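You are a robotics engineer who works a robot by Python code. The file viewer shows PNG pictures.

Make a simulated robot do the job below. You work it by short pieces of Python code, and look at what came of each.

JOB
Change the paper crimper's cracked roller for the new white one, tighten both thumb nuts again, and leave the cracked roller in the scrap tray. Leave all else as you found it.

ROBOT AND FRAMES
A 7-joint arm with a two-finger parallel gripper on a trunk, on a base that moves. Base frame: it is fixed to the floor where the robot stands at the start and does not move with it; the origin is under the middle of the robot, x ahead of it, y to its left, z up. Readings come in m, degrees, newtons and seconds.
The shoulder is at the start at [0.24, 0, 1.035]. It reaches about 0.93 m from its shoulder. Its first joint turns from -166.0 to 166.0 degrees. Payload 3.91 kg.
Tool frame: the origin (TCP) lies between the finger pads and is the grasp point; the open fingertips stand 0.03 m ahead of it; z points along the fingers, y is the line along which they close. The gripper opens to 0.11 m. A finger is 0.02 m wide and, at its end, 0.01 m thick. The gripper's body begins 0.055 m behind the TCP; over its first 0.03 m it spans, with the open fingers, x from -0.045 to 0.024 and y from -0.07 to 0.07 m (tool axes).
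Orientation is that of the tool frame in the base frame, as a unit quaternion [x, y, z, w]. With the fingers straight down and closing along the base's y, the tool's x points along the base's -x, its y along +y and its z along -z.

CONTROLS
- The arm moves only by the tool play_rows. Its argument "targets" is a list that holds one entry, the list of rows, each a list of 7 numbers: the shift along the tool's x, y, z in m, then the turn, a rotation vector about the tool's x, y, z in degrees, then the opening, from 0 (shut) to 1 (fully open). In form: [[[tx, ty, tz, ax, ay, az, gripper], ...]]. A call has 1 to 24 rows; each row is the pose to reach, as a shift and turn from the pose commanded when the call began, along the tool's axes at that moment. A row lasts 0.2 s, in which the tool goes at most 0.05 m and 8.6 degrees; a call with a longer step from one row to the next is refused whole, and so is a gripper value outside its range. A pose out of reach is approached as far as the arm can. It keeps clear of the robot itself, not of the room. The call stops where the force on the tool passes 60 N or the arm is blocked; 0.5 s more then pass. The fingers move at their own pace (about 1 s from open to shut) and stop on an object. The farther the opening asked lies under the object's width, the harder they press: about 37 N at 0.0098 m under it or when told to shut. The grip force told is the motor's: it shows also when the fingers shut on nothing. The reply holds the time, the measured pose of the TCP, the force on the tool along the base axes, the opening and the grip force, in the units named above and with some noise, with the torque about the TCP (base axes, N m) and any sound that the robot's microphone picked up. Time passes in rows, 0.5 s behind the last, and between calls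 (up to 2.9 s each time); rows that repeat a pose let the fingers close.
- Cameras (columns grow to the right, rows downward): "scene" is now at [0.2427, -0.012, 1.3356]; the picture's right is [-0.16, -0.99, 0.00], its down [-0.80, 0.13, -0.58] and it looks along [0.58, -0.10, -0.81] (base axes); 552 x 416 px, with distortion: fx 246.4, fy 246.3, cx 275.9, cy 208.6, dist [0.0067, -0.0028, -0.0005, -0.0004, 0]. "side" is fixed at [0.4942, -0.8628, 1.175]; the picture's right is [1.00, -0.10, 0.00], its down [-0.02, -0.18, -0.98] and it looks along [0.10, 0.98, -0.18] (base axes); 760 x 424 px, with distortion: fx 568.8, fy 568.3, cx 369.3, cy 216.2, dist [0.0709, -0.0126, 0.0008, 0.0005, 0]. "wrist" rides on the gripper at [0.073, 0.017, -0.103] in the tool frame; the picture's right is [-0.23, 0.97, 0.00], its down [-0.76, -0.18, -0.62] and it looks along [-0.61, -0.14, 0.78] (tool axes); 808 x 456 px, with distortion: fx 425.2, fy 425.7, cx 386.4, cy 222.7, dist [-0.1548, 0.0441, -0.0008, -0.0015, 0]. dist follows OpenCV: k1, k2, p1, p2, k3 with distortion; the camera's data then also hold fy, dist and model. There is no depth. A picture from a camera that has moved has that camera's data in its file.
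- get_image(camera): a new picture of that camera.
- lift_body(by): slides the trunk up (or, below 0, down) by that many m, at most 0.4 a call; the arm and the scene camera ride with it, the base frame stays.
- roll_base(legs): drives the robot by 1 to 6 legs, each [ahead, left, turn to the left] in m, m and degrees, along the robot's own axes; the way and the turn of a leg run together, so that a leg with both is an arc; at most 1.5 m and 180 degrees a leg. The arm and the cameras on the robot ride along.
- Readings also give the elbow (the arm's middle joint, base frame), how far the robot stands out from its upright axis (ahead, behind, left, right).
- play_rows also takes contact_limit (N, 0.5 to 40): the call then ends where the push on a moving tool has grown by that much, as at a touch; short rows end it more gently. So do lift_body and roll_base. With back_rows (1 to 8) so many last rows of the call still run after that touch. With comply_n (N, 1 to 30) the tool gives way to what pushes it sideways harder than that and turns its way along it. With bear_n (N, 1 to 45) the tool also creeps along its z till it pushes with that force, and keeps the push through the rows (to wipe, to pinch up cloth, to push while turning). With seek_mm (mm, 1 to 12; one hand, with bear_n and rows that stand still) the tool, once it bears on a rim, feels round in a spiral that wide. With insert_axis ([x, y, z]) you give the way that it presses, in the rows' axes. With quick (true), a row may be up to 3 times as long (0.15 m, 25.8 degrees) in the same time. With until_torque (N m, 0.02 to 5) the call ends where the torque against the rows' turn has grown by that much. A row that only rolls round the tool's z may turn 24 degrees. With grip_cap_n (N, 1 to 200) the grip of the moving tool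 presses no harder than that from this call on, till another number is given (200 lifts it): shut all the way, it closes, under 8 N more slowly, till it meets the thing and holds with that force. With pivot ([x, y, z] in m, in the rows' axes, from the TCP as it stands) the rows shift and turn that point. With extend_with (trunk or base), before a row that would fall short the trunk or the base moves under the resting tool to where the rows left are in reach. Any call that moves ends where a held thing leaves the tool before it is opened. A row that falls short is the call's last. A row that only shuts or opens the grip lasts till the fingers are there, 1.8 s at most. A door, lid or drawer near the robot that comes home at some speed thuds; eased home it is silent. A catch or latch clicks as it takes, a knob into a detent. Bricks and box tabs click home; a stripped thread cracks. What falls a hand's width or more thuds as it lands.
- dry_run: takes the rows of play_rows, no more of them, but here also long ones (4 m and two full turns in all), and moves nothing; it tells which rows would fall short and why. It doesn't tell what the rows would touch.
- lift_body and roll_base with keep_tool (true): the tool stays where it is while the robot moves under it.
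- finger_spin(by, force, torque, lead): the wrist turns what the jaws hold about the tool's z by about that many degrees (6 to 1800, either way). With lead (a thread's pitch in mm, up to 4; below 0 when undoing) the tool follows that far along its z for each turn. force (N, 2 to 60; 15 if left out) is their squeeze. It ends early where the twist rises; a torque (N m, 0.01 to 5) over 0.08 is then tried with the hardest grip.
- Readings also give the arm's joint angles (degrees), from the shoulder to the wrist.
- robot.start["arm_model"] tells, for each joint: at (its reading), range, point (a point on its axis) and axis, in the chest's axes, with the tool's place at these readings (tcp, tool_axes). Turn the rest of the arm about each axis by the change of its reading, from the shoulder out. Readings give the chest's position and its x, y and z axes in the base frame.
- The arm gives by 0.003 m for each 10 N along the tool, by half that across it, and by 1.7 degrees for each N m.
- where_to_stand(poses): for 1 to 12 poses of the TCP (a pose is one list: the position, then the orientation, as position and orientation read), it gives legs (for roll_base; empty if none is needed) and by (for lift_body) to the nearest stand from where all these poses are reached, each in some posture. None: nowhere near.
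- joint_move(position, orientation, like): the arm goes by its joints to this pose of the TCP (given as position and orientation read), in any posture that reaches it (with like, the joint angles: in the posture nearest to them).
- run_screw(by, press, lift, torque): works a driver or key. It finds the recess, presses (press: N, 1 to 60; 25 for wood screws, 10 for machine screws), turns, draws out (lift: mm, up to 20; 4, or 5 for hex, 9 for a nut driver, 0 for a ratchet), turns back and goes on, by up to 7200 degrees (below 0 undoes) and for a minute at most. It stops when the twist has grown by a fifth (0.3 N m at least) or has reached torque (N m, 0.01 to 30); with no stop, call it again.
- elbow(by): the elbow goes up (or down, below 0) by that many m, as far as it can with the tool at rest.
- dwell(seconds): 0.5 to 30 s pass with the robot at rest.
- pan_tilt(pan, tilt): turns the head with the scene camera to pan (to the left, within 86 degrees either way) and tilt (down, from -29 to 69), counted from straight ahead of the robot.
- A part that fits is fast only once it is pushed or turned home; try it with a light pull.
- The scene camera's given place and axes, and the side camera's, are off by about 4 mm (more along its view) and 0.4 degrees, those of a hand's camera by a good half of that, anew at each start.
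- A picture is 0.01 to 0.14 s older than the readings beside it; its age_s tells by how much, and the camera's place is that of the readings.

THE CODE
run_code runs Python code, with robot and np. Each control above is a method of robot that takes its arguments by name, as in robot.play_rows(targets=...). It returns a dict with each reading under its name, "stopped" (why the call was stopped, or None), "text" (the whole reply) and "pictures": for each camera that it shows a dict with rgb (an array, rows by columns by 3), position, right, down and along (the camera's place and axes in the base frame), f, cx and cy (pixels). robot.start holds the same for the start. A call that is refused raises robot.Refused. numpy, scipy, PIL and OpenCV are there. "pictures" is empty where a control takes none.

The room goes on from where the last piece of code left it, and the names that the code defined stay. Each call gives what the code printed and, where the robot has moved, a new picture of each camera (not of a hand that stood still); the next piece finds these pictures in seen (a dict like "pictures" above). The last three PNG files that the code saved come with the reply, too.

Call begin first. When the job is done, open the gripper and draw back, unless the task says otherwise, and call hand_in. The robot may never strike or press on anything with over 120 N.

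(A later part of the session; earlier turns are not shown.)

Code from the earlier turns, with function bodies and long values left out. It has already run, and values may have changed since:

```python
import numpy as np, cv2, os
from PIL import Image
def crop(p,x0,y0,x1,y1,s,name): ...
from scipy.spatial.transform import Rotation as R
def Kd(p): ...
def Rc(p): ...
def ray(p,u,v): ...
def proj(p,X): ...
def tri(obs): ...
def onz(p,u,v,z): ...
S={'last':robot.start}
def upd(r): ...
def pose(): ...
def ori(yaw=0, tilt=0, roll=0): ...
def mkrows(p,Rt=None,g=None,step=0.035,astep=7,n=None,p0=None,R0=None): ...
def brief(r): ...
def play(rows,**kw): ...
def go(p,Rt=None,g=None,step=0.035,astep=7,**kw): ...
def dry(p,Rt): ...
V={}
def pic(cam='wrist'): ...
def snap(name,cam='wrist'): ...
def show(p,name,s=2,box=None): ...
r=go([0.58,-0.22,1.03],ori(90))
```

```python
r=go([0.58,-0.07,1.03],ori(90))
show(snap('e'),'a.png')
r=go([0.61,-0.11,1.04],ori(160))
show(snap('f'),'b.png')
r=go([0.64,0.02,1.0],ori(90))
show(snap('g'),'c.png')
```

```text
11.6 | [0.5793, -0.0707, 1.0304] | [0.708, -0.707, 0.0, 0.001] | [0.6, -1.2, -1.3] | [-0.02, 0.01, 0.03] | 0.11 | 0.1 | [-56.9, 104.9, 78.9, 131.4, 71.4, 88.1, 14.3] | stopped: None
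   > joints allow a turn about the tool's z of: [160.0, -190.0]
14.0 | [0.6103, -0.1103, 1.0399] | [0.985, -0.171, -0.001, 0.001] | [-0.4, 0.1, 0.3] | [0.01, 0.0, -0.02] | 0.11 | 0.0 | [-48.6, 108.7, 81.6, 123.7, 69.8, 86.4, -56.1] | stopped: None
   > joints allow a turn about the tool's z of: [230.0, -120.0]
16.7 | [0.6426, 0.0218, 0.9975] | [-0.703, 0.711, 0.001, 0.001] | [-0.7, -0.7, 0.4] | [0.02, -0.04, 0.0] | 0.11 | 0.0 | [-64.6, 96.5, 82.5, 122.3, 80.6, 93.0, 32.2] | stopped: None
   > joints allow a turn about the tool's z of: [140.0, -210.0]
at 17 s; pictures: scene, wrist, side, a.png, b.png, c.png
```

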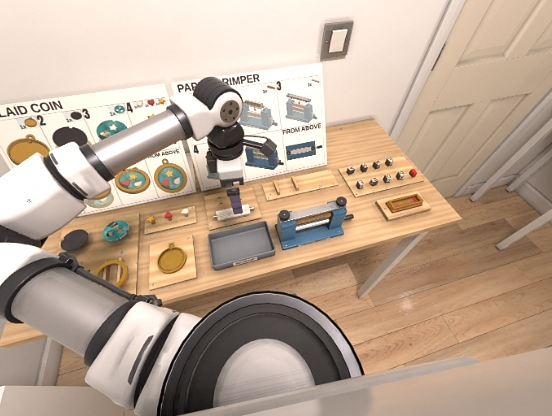

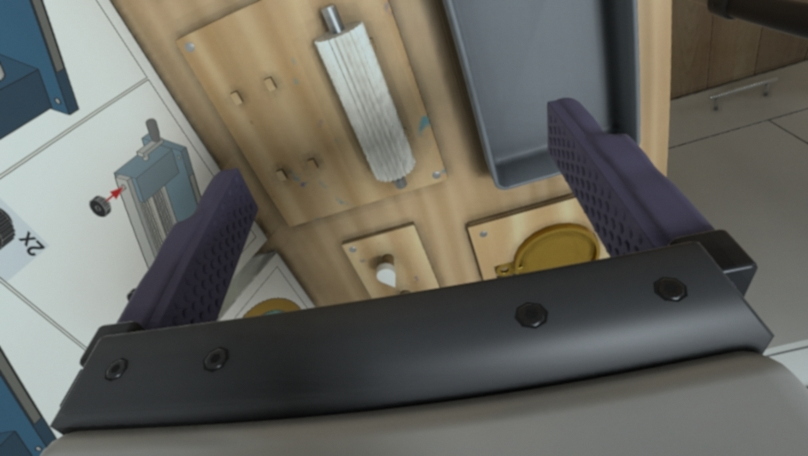

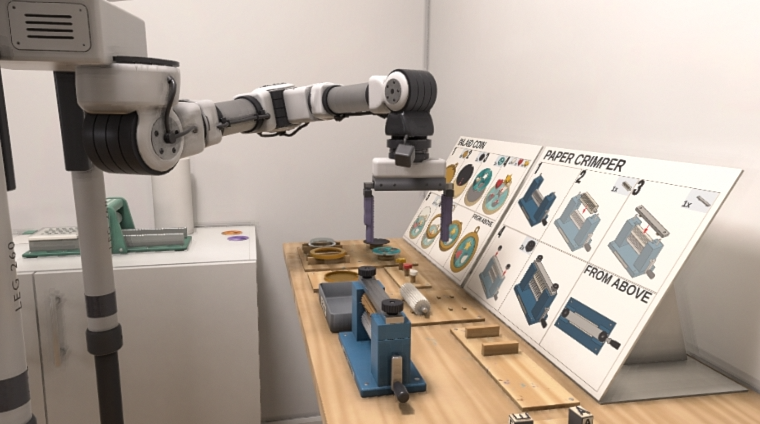

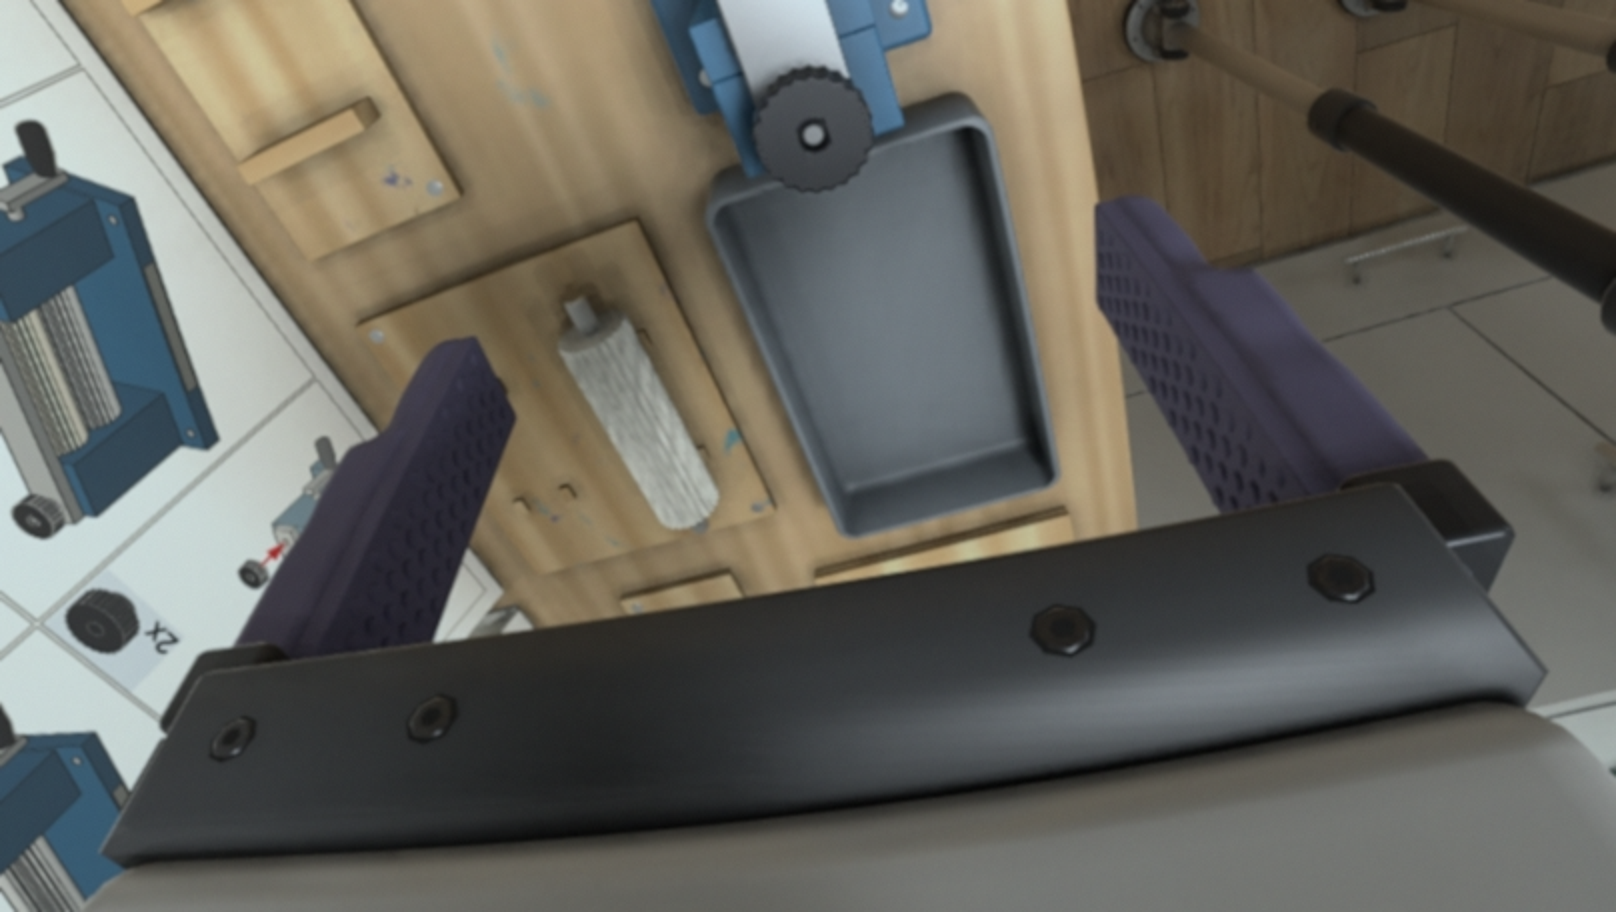

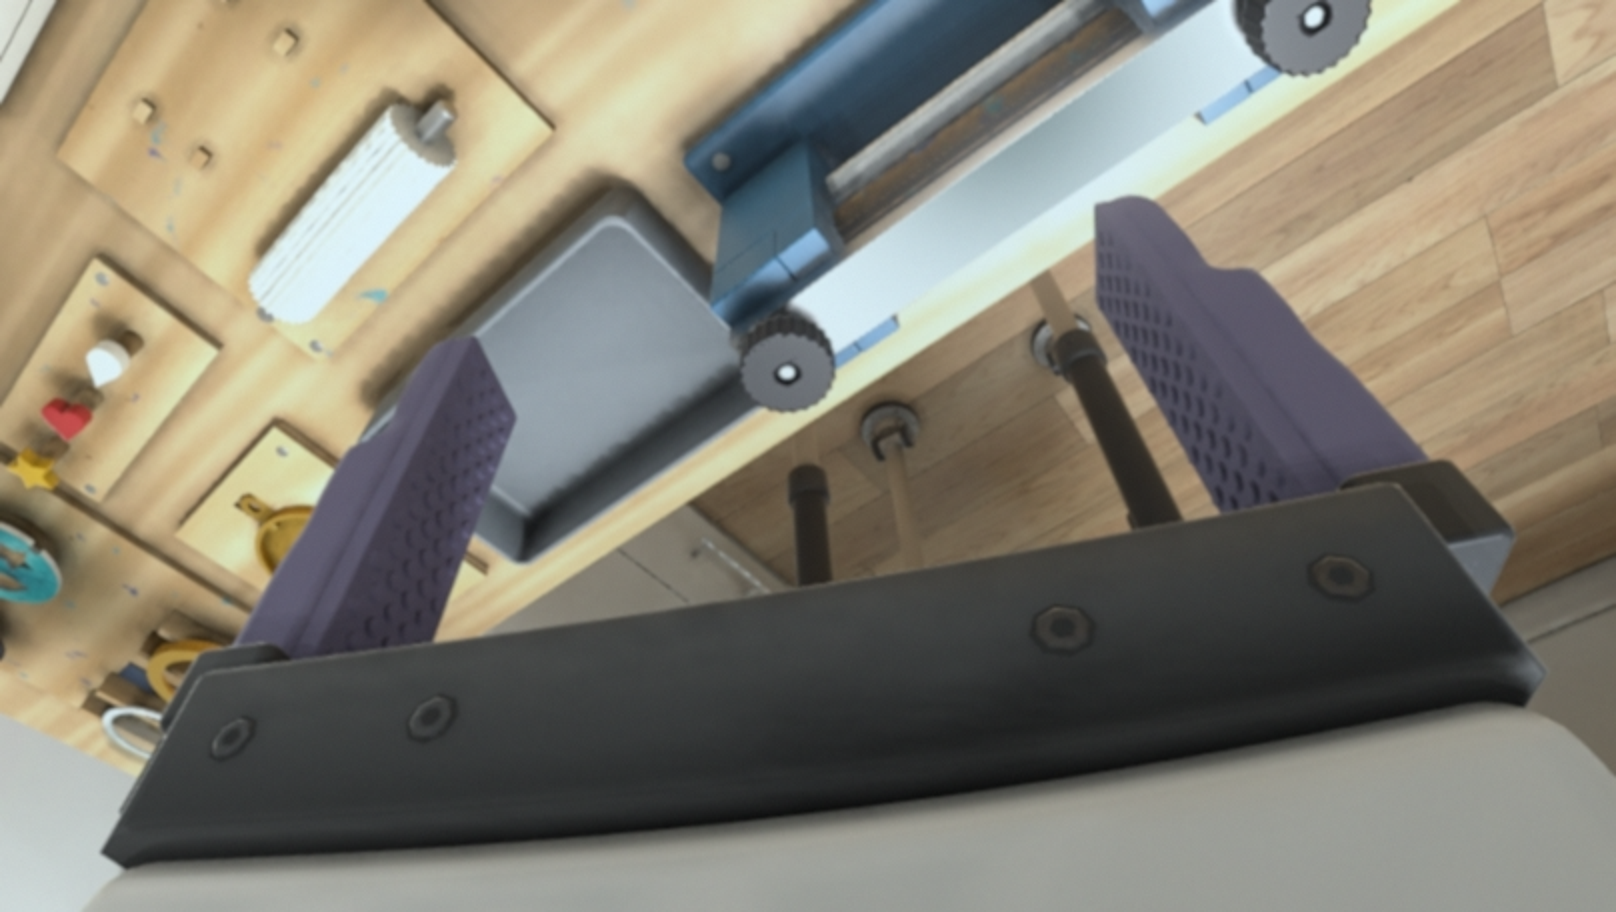

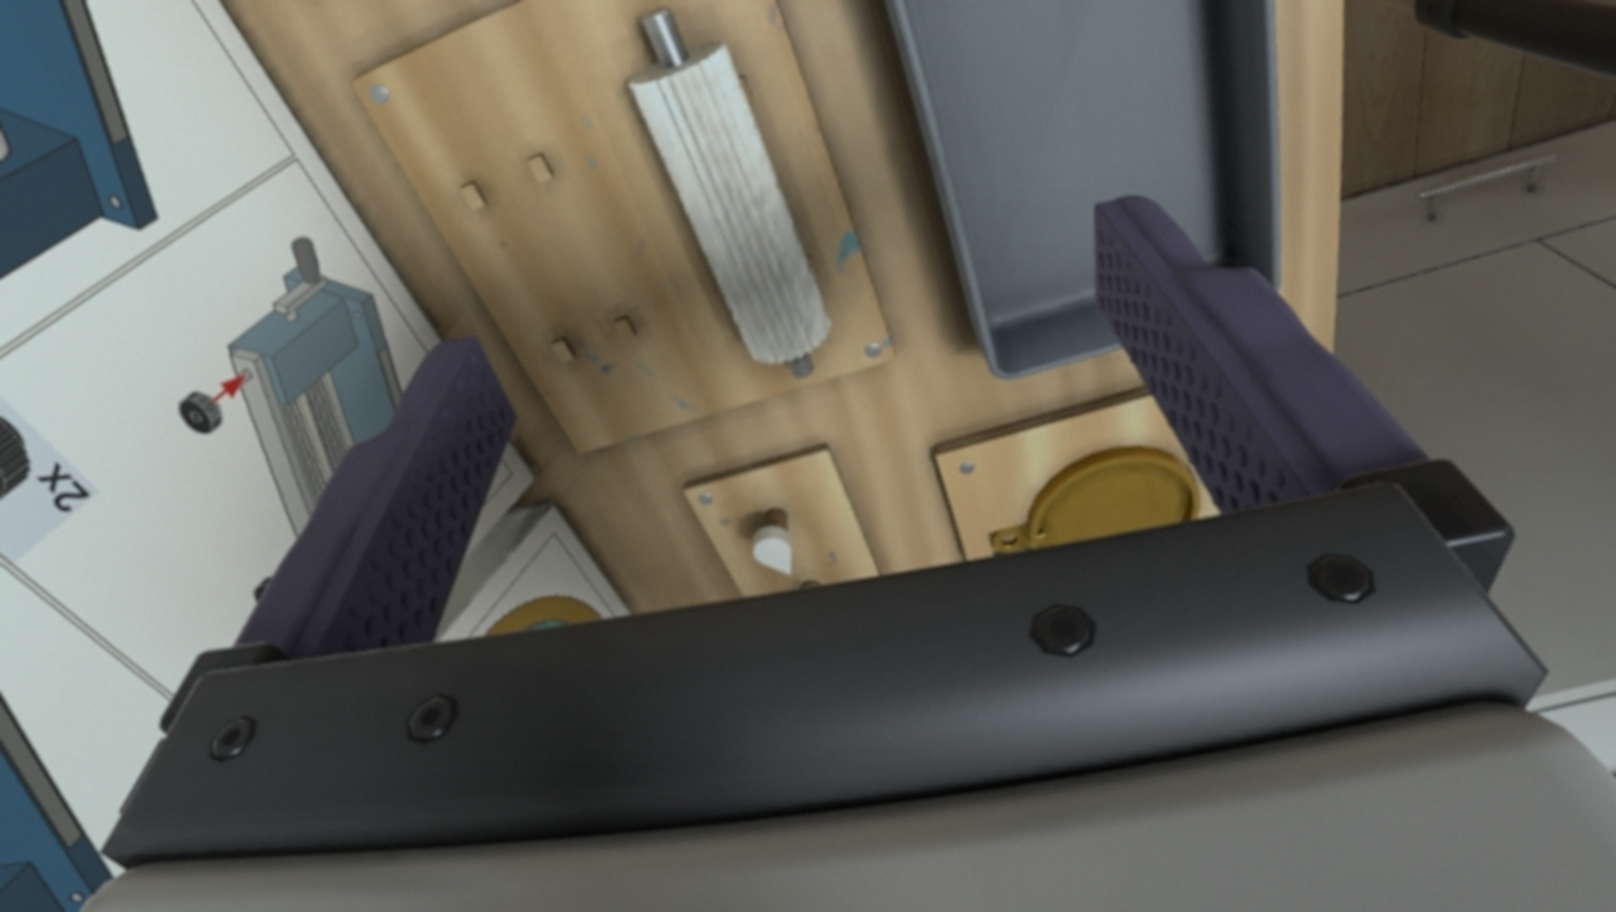

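```python
from scipy.optimize import least_squares
def h(x,s=2,o=(0,0)): return ((x[0]+0.5)/s-0.5+o[0],(x[1]+0.5)/s-0.5+o[1])
OBS={'A':{'b':(534,436),'c':(616,236),'d':(742,161),'f':(1316,16)},
'B':{'b':(1061,279),'c':(1125,453),'e':(813,135),'f':(787,372)},
's1':{'b':(547,205),'c':(694,14),'d':(844,13)},
's2':{'b':(967,56),'d':(954,395),'e':(899,7)},
's3':{'d':(807,439),'f':(720,161)},
'r1':{'b':(1049,433),'c':(868,523),'d':(583,496),'e':(434,187)},
'n1':{'b':(1469,204),'e':(758,507),'f':(317,347),'g':(873,350)},
'n2':{'b':(1155,496),'d':(526,587),'e':(376,336),'g':(379,95)},
'm1':{'f':(101,279),'g':(706,498),'e':(636,607)},
'm2':{'f':(282,451),'g':(967,467)}}
OBS={k:{n:h(x) for n,x in v.items()} for k,v in OBS.items()}
def blob(p,u,v,rad=7):
    g=p['rgb'].astype(float).mean(2); 
    for it in range(3):
        ys,xs=np.mgrid[0:g.shape[0],0:g.shape[1]]; m=(xs-u)**2+(ys-v)**2<=rad**2
        t=(g[m].max()+g[m].min())/2; w=np.clip(g-t,0,None)*m; w=np.minimum(w,0.3*(g[m].max()-g[m].min()))
        u,v=(w*xs).sum()/w.sum(),(w*ys).sum()/w.sum()
    return u,v
for k in 'AB':
    for n in OBS[k]:
        o=OBS[k][n]; OBS[k][n]=blob(V[n],*o); print(k,n,np.round(np.array(OBS[k][n])-o,2))
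for k,v in OBS.items(): print(k,*tri([(V[n],*x) for n,x in v.items()]))
# tool->camera nominal
for n in 'bcdefg':
    p=V[n]; print(n,p['Rt'].inv().apply(p['position']-p['tcp']),(p['Rt'].inv()*R.from_matrix(Rc(p))).as_rotvec(degrees=True))
def corr(p,c):
    q=dict(p); M=Rc(p); q['position']=np.array(p['position'])+M@c[:3]; M2=M@R.from_rotvec(c[3:6]).as_matrix()
    q['right'],q['down'],q['along']=M2.T; return q
keys=list(OBS)
def res(x):
    out=[];Q={n:corr(V[n],x[:6]) for n in set(n for v in OBS.values() for n in v)}
    for i,k in enumerate(keys):
        for n,o in OBS[k].items(): out+=list((proj(Q[n],x[6+3*i:9+3*i])-o)*(2 if k in 'AB' else 1))
    out+=list(x[:3]/0.003*0.5)+list(x[3:6]/0.005*0.5)
    return np.array(out)
x0=np.r_[np.zeros(6),np.concatenate([tri([(V[n],*x) for n,x in OBS[k].items()])[0] for k in keys])]
s=least_squares(res,x0,x_scale=0.001); C=s.x[:6]; print(C[:3],np.degrees(C[3:]),np.sqrt(np.mean(s.fun**2)))
for k,v in OBS.items(): print(k,*tri([(corr(V[n],C),*x) for n,x in v.items()]))
```

```text
A b [-0.37 -0.14]
A c [-0.43  0.16]
A d [-0.3   0.22]
A f [-1.23  0.2 ]
B b [-0.09 -0.21]
B c [-0.2  -0.06]
B e [ 0.06 -0.37]
B f [-0.17 -0.04]
A [ 0.5834 -0.2313  0.9565] [array([-1.3, -0.8]), array([ 0.3, -1.7]), array([-4.3,  1.9]), array([-0.6,  2.1])]
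B [ 0.5672 -0.086   0.9567] [array([-1. , -0.2]), array([-0.1, -0.5]), array([-1.1, -0.2]), array([-1.1,  1.4])]
s1 [ 0.5525 -0.2368  0.8623] [array([-1.3, -0.7]), array([ 0.4, -1.1]), array([-2.,  2.])]
s2 [ 0.5356 -0.0876  0.8589] [array([-0.8, -1.8]), array([-1.4,  1.4]), array([ 0.1, -0.7])]
s3 [ 0.5962 -0.0798  0.8575] [array([-0.7, -0.4]), array([-0.1,  1. ])]
r1 [ 0.7001 -0.0673  0.8553] [array([-0.4, -0.9]), array([ 0.2, -1.1]), array([-1.2,  2. ]), array([-0.3, -0.6])]
n1 [0.6269 0.1053 0.8535] [array([ 0.3, -0.5]), array([-0.1,  0.6]), array([-2. ,  0.1]), array([ 0.7, -2.9])]
n2 [ 0.752  -0.0159  0.8524] [array([ 0.7, -1.3]), array([-1.8,  1. ]), array([0.3, 0.3]), array([ 0.4, -2.2])]
m1 [0.7022 0.1577 0.8532] [array([-1.7,  0. ]), array([ 0.4, -2.2]), array([0.3, 0.7])]
m2 [0.5998 0.1684 0.8514] [array([-2. ,  0.2]), array([ 1.2, -1.9])]
b [ 0.0734  0.0164 -0.1031] [-27.2961 -34.576   98.7225]
c [ 0.0741  0.0173 -0.1045] [-27.4771 -34.5043  98.7806]
d [ 0.0717  0.0201 -0.1022] [-27.171  -34.4969  98.8889]
e [ 0.0726  0.0172 -0.1027] [-27.3574 -34.4476  98.8911]
f [ 0.0729  0.0169 -0.1023] [-27.4223 -34.5614  98.8167]
g [ 0.0746  0.0175 -0.1042] [-27.4395 -34.5122  98.6296]
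[-0.0007  0.0057 -0.0071] [ 0.3606 -0.2087  0.2759] 1.0938889812102213
A [ 0.5834 -0.2325  0.9633] [array([0.5, 0.4]), array([ 1.2, -1.8]), array([-2.4,  0.3]), array([1. , 0.8])]
B [ 0.568  -0.0859  0.963 ] [array([0.2, 0.4]), array([ 0.2, -0.9]), array([-0.8,  1. ]), array([0.6, 0. ])]
s1 [ 0.5521 -0.2384  0.8672] [array([-0.2,  0.3]), array([ 0.6, -1.1]), array([-0.8,  0.5])]
s2 [ 0.536  -0.0877  0.8637] [array([-0.7, -0.4]), array([-0.4,  0.3]), array([0.1, 0.5])]
s3 [ 0.5979 -0.0791  0.8621] [array([-0.2, -0.1]), array([-0. ,  0.3])]
r1 [ 0.7026 -0.0681  0.8595] [array([-0.3,  0. ]), array([-0.1, -1. ]), array([-0.8,  1.1]), array([0.5, 0.2])]
n1 [0.6292 0.1072 0.8574] [array([-0.4, -0.3]), array([0.6, 1.3]), array([-0.4, -0.2]), array([-0.4, -1.4])]
n2 [ 0.7547 -0.0172  0.8572] [array([ 0.2, -0.4]), array([-1.3,  0.5]), array([0.9, 0.4]), array([ 0.5, -1.2])]
m1 [0.7058 0.1594 0.8574] [array([ 0.2, -0.7]), array([-0.4, -1.2]), array([0.7, 1.4])]
m2 [0.6017 0.1727 0.8539] [array([-0.6,  0.1]), array([ 0.4, -0.5])]
at 17 s; pictures: none, as the robot has not moved
```

```python
def camrel(p):
    pp,RR=pose(); return RR.inv().apply(p['position']-pp)
print(V['g']['position'],V['g']['along'])
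for i in range(3):
    r=upd(robot.dwell(seconds=0.5)); p=pic(); print(r['clock'],r['position'],r['orientation'],p['position'],p['along'],camrel(p),p['age_s'])
r=go([0.64,-0.06,1.0],ori(90))
p=pic(); print(p['position'],p['along'],camrel(p))
for i in range(3):
    r=upd(robot.dwell(seconds=0.5)); p=pic(); print(r['clock'],r['position'],r['orientation'],p['position'],p['along'],camrel(p),p['age_s'])
```

```text
[ 0.6243 -0.0529  1.1015] [ 0.1473  0.608  -0.7802]
17.2 [0.6425, 0.0215, 0.9976] [-0.704, 0.71, 0.001, 0.002] [ 0.624  -0.0527  1.1005] [ 0.1465  0.6099 -0.7788] [ 0.0739  0.0177 -0.1032] 0.087
17.7 [0.6425, 0.0216, 0.9977] [-0.704, 0.71, 0.001, 0.002] [ 0.6241 -0.0526  1.1005] [ 0.1464  0.61   -0.7788] [ 0.0739  0.0176 -0.1031] 0.099
18.2 [0.6425, 0.0216, 0.9977] [-0.704, 0.71, 0.001, 0.002] [ 0.6241 -0.0526  1.1005] [ 0.1463  0.6099 -0.7788] [ 0.0739  0.0176 -0.1031] 0.078
19.3 | [0.6383, -0.0595, 1.0033] | [0.709, -0.706, 0.001, 0.001] | [-0.6, -0.7, -0.5] | [0.01, -0.02, -0.02] | 0.11 | 0.1 | [-53.3, 97.4, 82.3, 122.2, 79.6, 92.4, 20.2] | stopped: None
   > joints allow a turn about the tool's z of: [150.0, -200.0]
[ 0.6203 -0.1327  1.1042] [ 0.1411  0.6067 -0.7824] [ 0.0734  0.0183 -0.1007]
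19.8 [0.6385, -0.0596, 1.0031] [0.708, -0.707, 0.001, 0.0] [ 0.6205 -0.1327  1.1041] [ 0.1413  0.6059 -0.7829] [ 0.0732  0.018  -0.1009] 0.081
20.3 [0.6384, -0.0595, 1.0032] [0.708, -0.707, 0.001, 0.0] [ 0.6205 -0.1327  1.1041] [ 0.1413  0.6058 -0.783 ] [ 0.0733  0.0179 -0.1008] 0.093
20.8 [0.6384, -0.0595, 1.0032] [0.708, -0.707, 0.001, 0.0] [ 0.6205 -0.1327  1.1041] [ 0.1413  0.6059 -0.7829] [ 0.0733  0.0179 -0.1008] 0.105
at 21 s; pictures: scene, wrist, side
```

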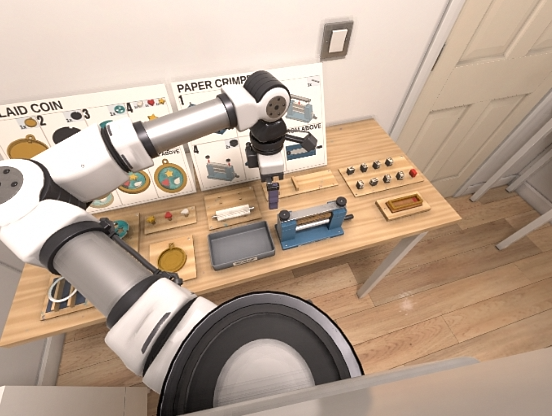

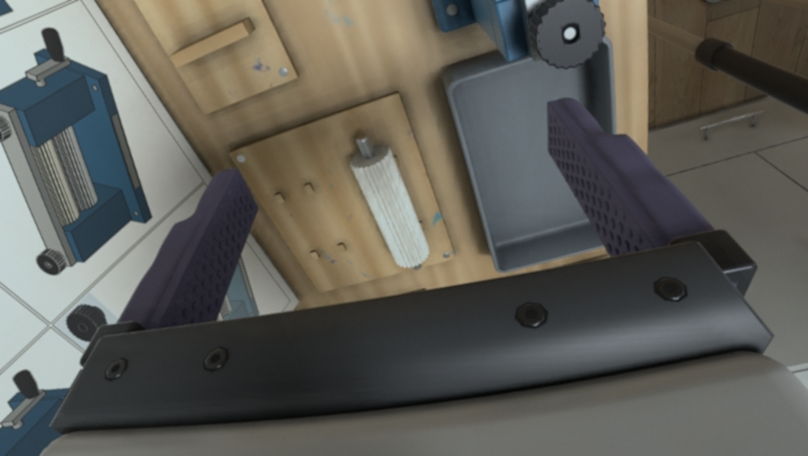

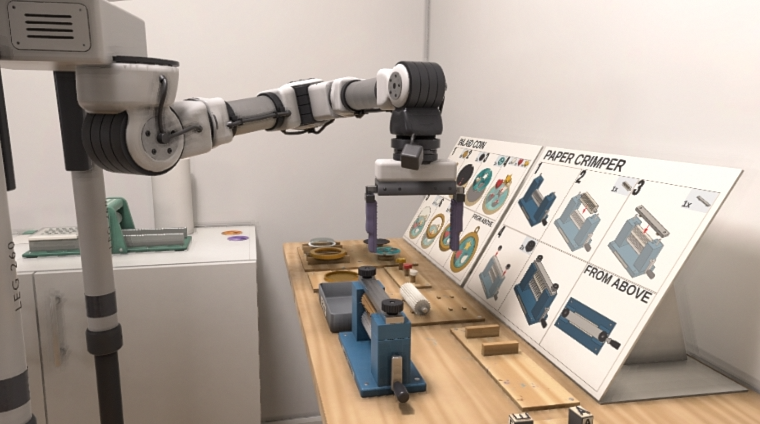

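```python
def rest(t=0.5):
    return upd(robot.dwell(seconds=t))
def q(rows,**kw):
    r=upd(robot.play_rows(targets=[[[float(x) for x in row] for row in rows]],**kw)); S['g']=rows[-1][6]; return r
def rep(tag):
    r=rest(); p=pic(); 
    u=blob(p,570,33,7)
    print(tag,r['position'],r['orientation'],p['position'],camrel(p),np.round(u,2),r['chest position'])
rep('0')
for d in ([0.02,0,0],[-0.02,0,0],[0,0.02,0],[0,-0.02,0],[0,0,-0.02],[0,0,0.008]):
    q([d+[0,0,0,1]]*2); q([[-x for x in d]+[0,0,0,1]]*2); rep(str(d))
```

```text
0 [0.6384, -0.0595, 1.0032] [0.708, -0.707, 0.001, 0.0] [ 0.6205 -0.1327  1.1041] [ 0.0733  0.0179 -0.1008] [569.41  32.92] [0.14, -0.0002, 1.1348]
[0.02, 0, 0] [0.6399, -0.0587, 1.0039] [0.707, -0.707, 0.0, 0.0] [ 0.6221 -0.1304  1.105 ] [ 0.0717  0.0178 -0.1011] [571.69  30.13] [0.14, -0.0002, 1.1348]
[-0.02, 0, 0] [0.6393, -0.0593, 1.0034] [0.707, -0.707, 0.0, 0.0] [ 0.6228 -0.1331  1.1047] [ 0.0738  0.0165 -0.1013] [569.18  31.94] [0.14, -0.0002, 1.1348]
[0, 0.02, 0] [0.6391, -0.0591, 1.0044] [0.708, -0.707, 0.0, 0.001] [ 0.6224 -0.1327  1.1073] [ 0.0737  0.0169 -0.1028] [571.55  31.19] [0.14, -0.0002, 1.1348]
[0, -0.02, 0] [0.6381, -0.0623, 1.0039] [0.708, -0.707, 0.0, 0.001] [ 0.6219 -0.1333  1.1074] [ 0.0711  0.0164 -0.1034] [568.32  35.21] [0.1401, -0.0002, 1.1348]
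[0, 0, -0.02] [0.6386, -0.0605, 1.002] [0.707, -0.707, 0.001, 0.001] [ 0.6213 -0.1335  1.106 ] [ 0.0733  0.0173 -0.1038] [568.96  35.63] [0.14, -0.0002, 1.1348]
[0, 0, 0.008] [0.6379, -0.0603, 1.0017] [0.707, -0.707, 0.001, 0.001] [ 0.6218 -0.1342  1.105 ] [ 0.0742  0.0161 -0.1031] [570.61  36.16] [0.14, -0.0002, 1.1348]
at 32 s; pictures: scene, wrist, side
```

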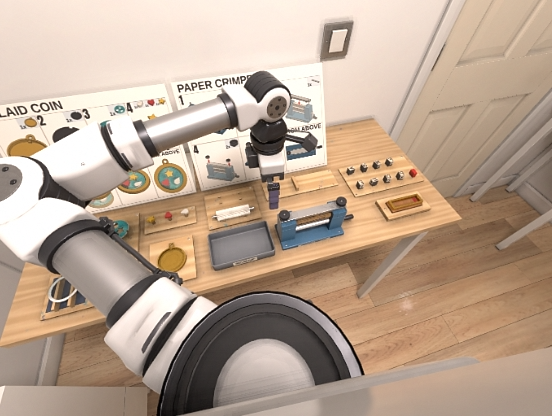

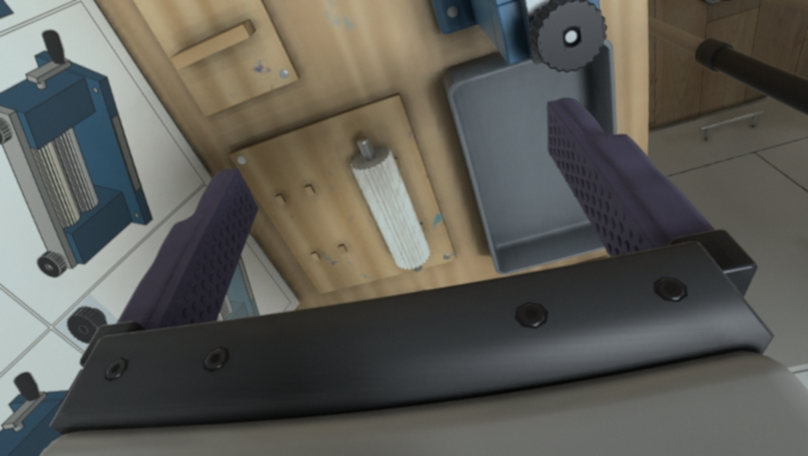

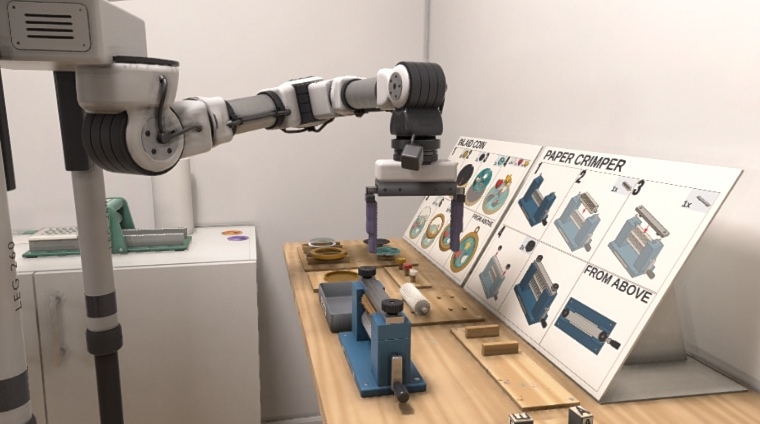

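```python
r=go([0.62,-0.10,1.10],ori(0))
r=go([0.64,-0.10,1.10],ori(0,-25)); rest()
print(pose()[1].apply([0,0,1]))
show(snap('poster'),'a.png')
```

```text
35.3 | [0.6203, -0.1014, 1.1014] | [0.001, 1.0, -0.001, 0.001] | [0.2, 0.3, 0.2] | [0.02, 0.01, 0.01] | 0.11 | 0.2 | [-47.0, 102.7, 70.0, 118.5, 69.1, 100.8, 104.3] | stopped: None
   > joints allow a turn about the tool's z of: [70.0, -280.0]
36.4 | [0.6417, -0.0995, 1.0996] | [0.001, 0.976, 0.002, 0.216] | [-0.1, -0.5, 0.1] | [0.04, 0.0, -0.01] | 0.11 | 0.0 | [-51.6, 104.7, 69.6, 130.8, 90.2, 92.0, 98.6] | stopped: None
   > joints allow a turn about the tool's z of: [70.0, -270.0]
[ 0.4198  0.0035 -0.9076]
at 37 s; pictures: scene, wrist, side, a.png
```

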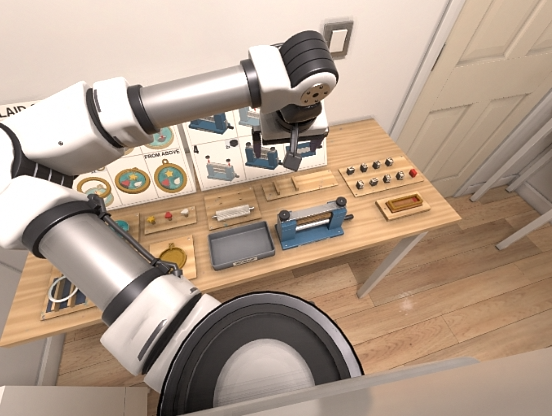

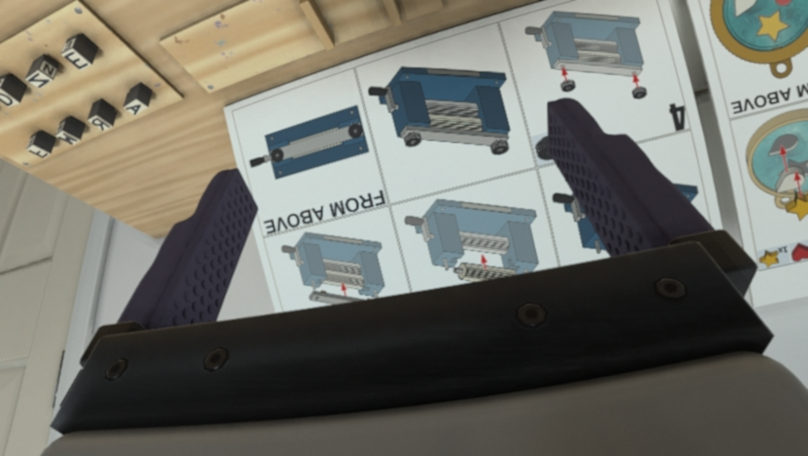

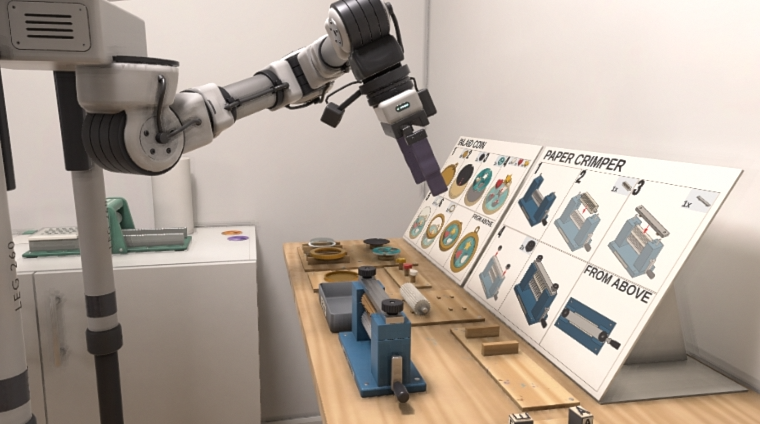

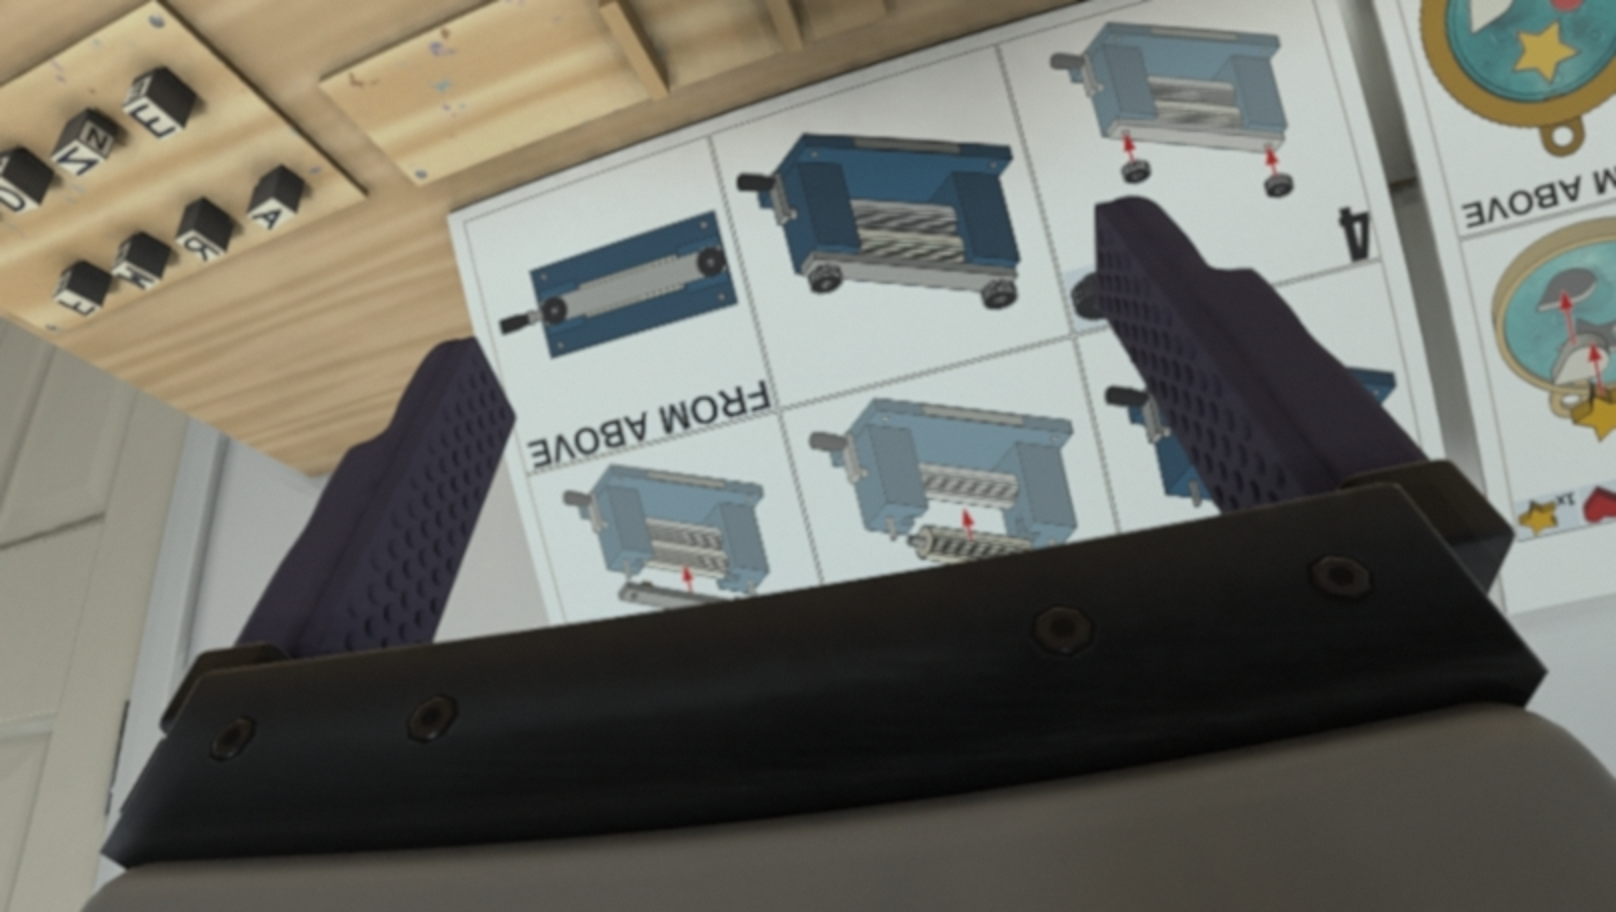

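```python
r=go([0.72,-0.12,1.12],ori(0,-48)); rest()
p=snap('poster2')
Image.fromarray(p['rgb'][0:330,150:650][::-1,::-1]).resize((1500,990),Image.BICUBIC).save('a.png')
```

```text
38.2 | [0.7199, -0.1204, 1.118] | [-0.003, 0.913, -0.002, 0.409] | [-0.8, 0.2, 0.8] | [0.01, -0.01, 0.01] | 0.11 | 0.0 | [-48.8, 107.2, 76.4, 130.0, 116.3, 84.1, 93.4] | stopped: None
   > joints allow a turn about the tool's z of: [80.0, -290.0]
at 39 s; pictures: scene, wrist, side, a.png
```

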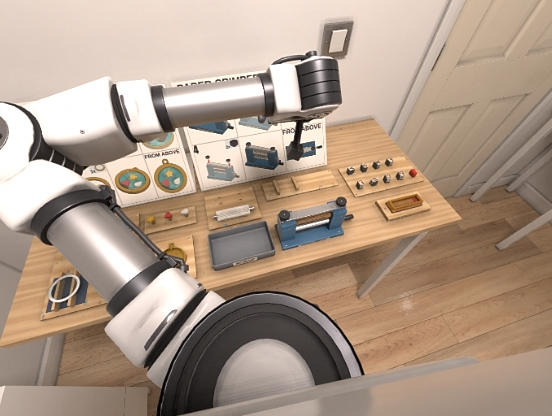

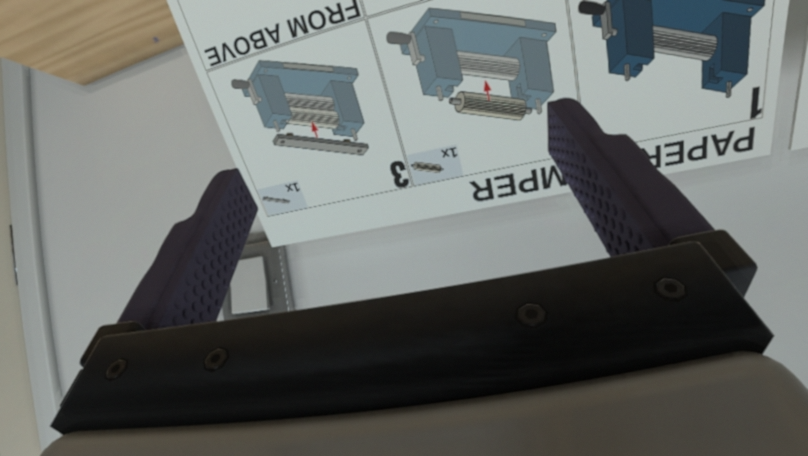

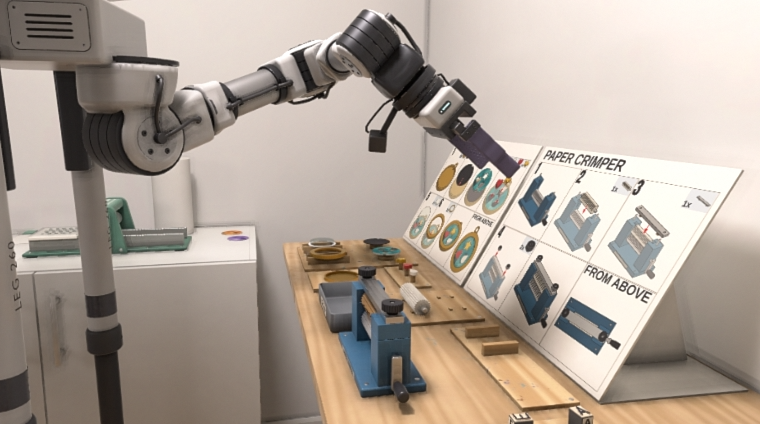

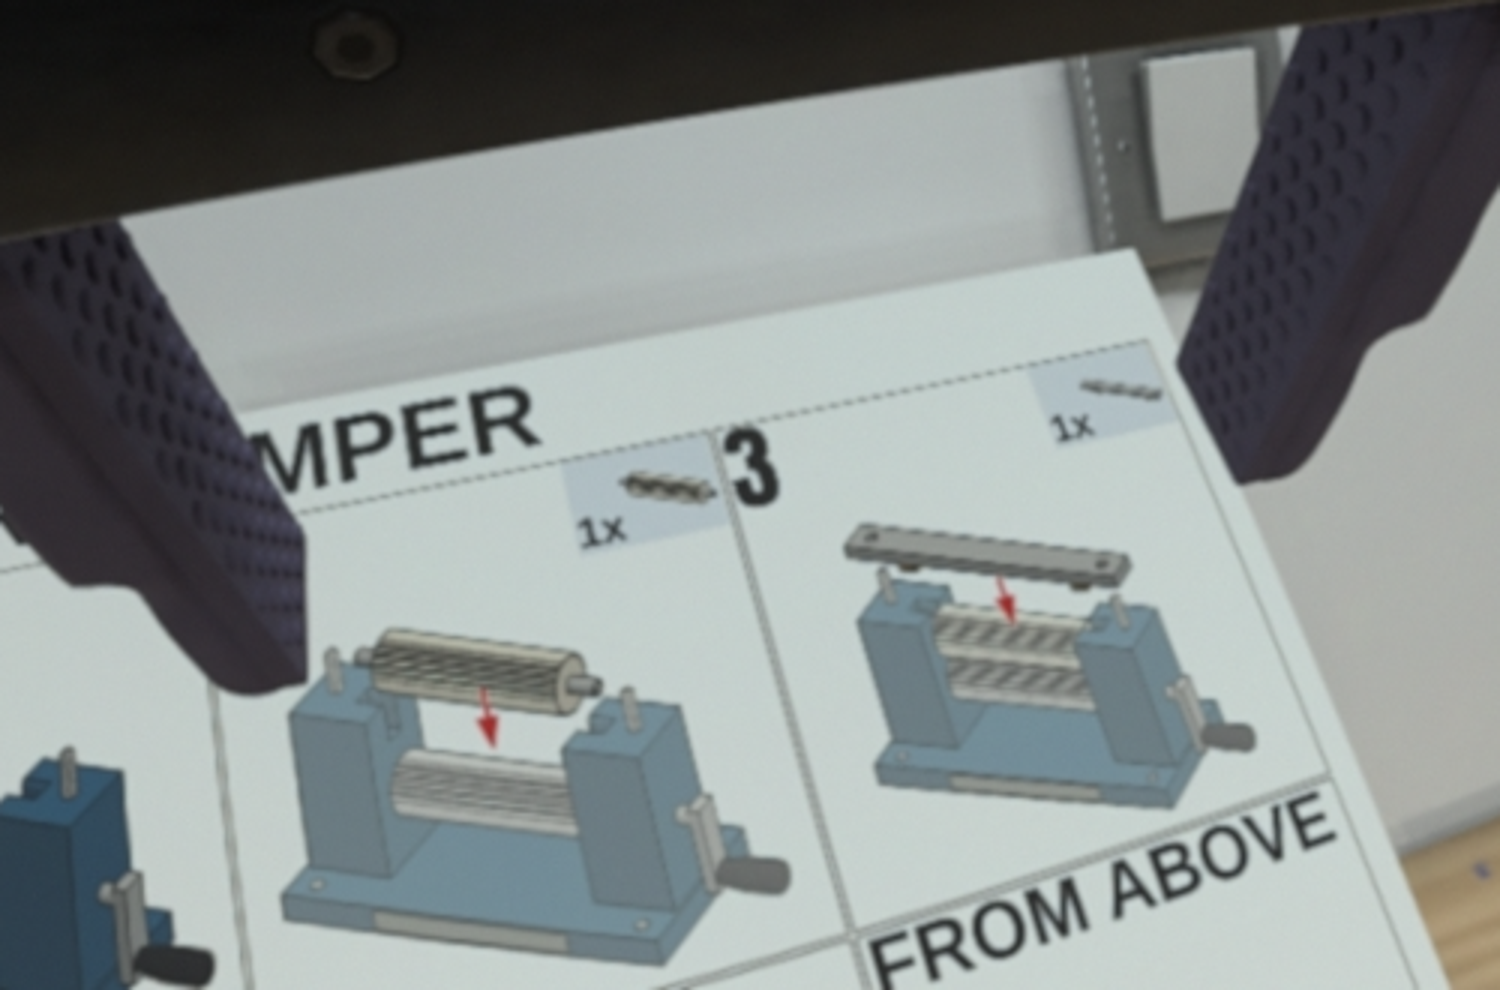

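```python
r=go([0.60,-0.20,1.10],ori(0))
r=go([0.583,-0.232,1.02],ori(40)); rest()
CMD={}
def sync():
    rest(); CMD['p'],CMD['R']=pose()
sync()
def mv(p=None,Rt=None,g=None,step=0.03,astep=7,hold=0,quiet=False,**kw):
    if p is None:p=CMD['p']
    if Rt is None:Rt=CMD['R']
    p=np.array(p,float)
    for it in range(6):
        rows=mkrows(p,Rt,g,step,astep,p0=CMD['p'],R0=CMD['R'])
        rows=rows+[rows[-1]]*hold
        part=rows[:24]
        r=q(part,**kw)
        if r['stopped']:
            CMD['p'],CMD['R']=pose(); break
        L=part[-1]; CMD['p']=CMD['p']+CMD['R'].apply(L[:3]); CMD['R']=CMD['R']*R.from_rotvec(L[3:6],degrees=True)
        if len(rows)<=24: break
    if not quiet or r['stopped']:
        brief(r); print('   reading-cmd mm',np.round((pose()[0]-CMD['p'])*1000,1),'deg',np.round((pose()[1]*CMD['R'].inv()).as_rotvec(degrees=True),2))
    return r
def snapc(name):
    rest(); p=snap(name); p['cp']=CMD['p'].copy(); p['cR']=CMD['R']; return p
ims=[]
for yaw in (0,45,90,135,180,225):
    mv([0.583,-0.232,1.005],ori(yaw)); p=snapc('k%d'%yaw); ims.append(p['rgb'])
Image.fromarray(np.vstack([np.hstack(ims[0:2]),np.hstack(ims[2:4]),np.hstack(ims[4:6])])).save('a.png')
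```

```text
40.5 | [0.6016, -0.2, 1.101] | [-0.001, 1.0, 0.002, -0.003] | [0.9, 0.0, 0.0] | [-0.02, 0.03, -0.02] | 0.11 | 0.0 | [-31.9, 105.4, 72.8, 115.0, 68.3, 98.6, 92.8] | stopped: None
   > joints allow a turn about the tool's z of: [80.0, -270.0]
42.2 | [0.5827, -0.2302, 1.02] | [-0.343, 0.939, -0.001, 0.005] | [0.9, -0.8, -0.1] | [0.0, 0.0, 0.0] | 0.11 | 0.1 | [-28.0, 106.1, 84.9, 120.0, 73.9, 86.5, 47.7] | stopped: None
   > joints allow a turn about the tool's z of: [120.0, -220.0]
44.7 | [0.5823, -0.2311, 1.0042] | [0.0, 1.0, 0.0, 0.001] | [0.2, 0.4, -0.4] | [0.01, 0.03, -0.03] | 0.11 | 0.0 | [-27.2, 101.3, 84.5, 120.1, 77.5, 89.0, 86.6] | stopped: None
   > joints allow a turn about the tool's z of: [80.0, -260.0]
   reading-cmd mm [-0.7  0.9 -0.8] deg [ 0.   -0.11 -0.  ]
47.0 | [0.5821, -0.2328, 1.0056] | [-0.384, 0.923, 0.001, -0.002] | [-0.6, -0.8, 0.8] | [0.0, 0.05, 0.0] | 0.11 | 0.2 | [-27.3, 104.9, 86.3, 120.0, 75.1, 85.8, 42.3] | stopped: None
   > joints allow a turn about the tool's z of: [130.0, -220.0]
   reading-cmd mm [-0.9 -0.8  0.6] deg [0.02 0.26 0.18]
49.3 | [0.5838, -0.2333, 1.0031] | [-0.707, 0.707, 0.002, 0.0] | [0.2, -0.5, 1.0] | [-0.03, -0.01, -0.02] | 0.11 | 0.1 | [-27.2, 109.6, 89.2, 119.5, 72.2, 81.2, -1.1] | stopped: None
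   > joints allow a turn about the tool's z of: [170.0, -170.0]
   reading-cmd mm [ 0.8 -1.3 -1.9] deg [ 0.16  0.16 -0.  ]
51.6 | [0.5834, -0.2318, 1.006] | [0.924, -0.382, -0.001, 0.002] | [0.1, -0.3, -0.1] | [0.03, 0.0, 0.0] | 0.11 | 0.0 | [-27.6, 107.3, 87.9, 120.0, 73.6, 83.1, -46.8] | stopped: None
   > joints allow a turn about the tool's z of: [220.0, -130.0]
   reading-cmd mm [0.4 0.2 1. ] deg [-0.17  0.19  0.08]
53.8 | [0.5827, -0.2331, 1.0036] | [1.0, 0.0, 0.0, 0.001] | [0.1, -0.2, -0.5] | [-0.01, 0.01, 0.01] | 0.11 | 0.0 | [-27.5, 108.6, 88.9, 120.0, 73.2, 81.5, -91.5] | stopped: None
   > joints allow a turn about the tool's z of: [260.0, -80.0]
   reading-cmd mm [-0.3 -1.1 -1.4] deg [-0.11 -0.    0.  ]
56.2 | [0.5824, -0.2332, 1.0037] | [0.924, 0.381, -0.002, -0.001] | [-0.5, 0.0, -0.2] | [-0.03, 0.01, 0.05] | 0.11 | 0.1 | [-27.4, 109.7, 89.3, 119.7, 72.2, 81.0, -135.9] | stopped: None
   > joints allow a turn about the tool's z of: [310.0, -40.0]
   reading-cmd mm [-0.6 -1.2 -1.3] deg [ 0.02  0.26 -0.18]
at 57 s; pictures: scene, wrist, side, a.png
```

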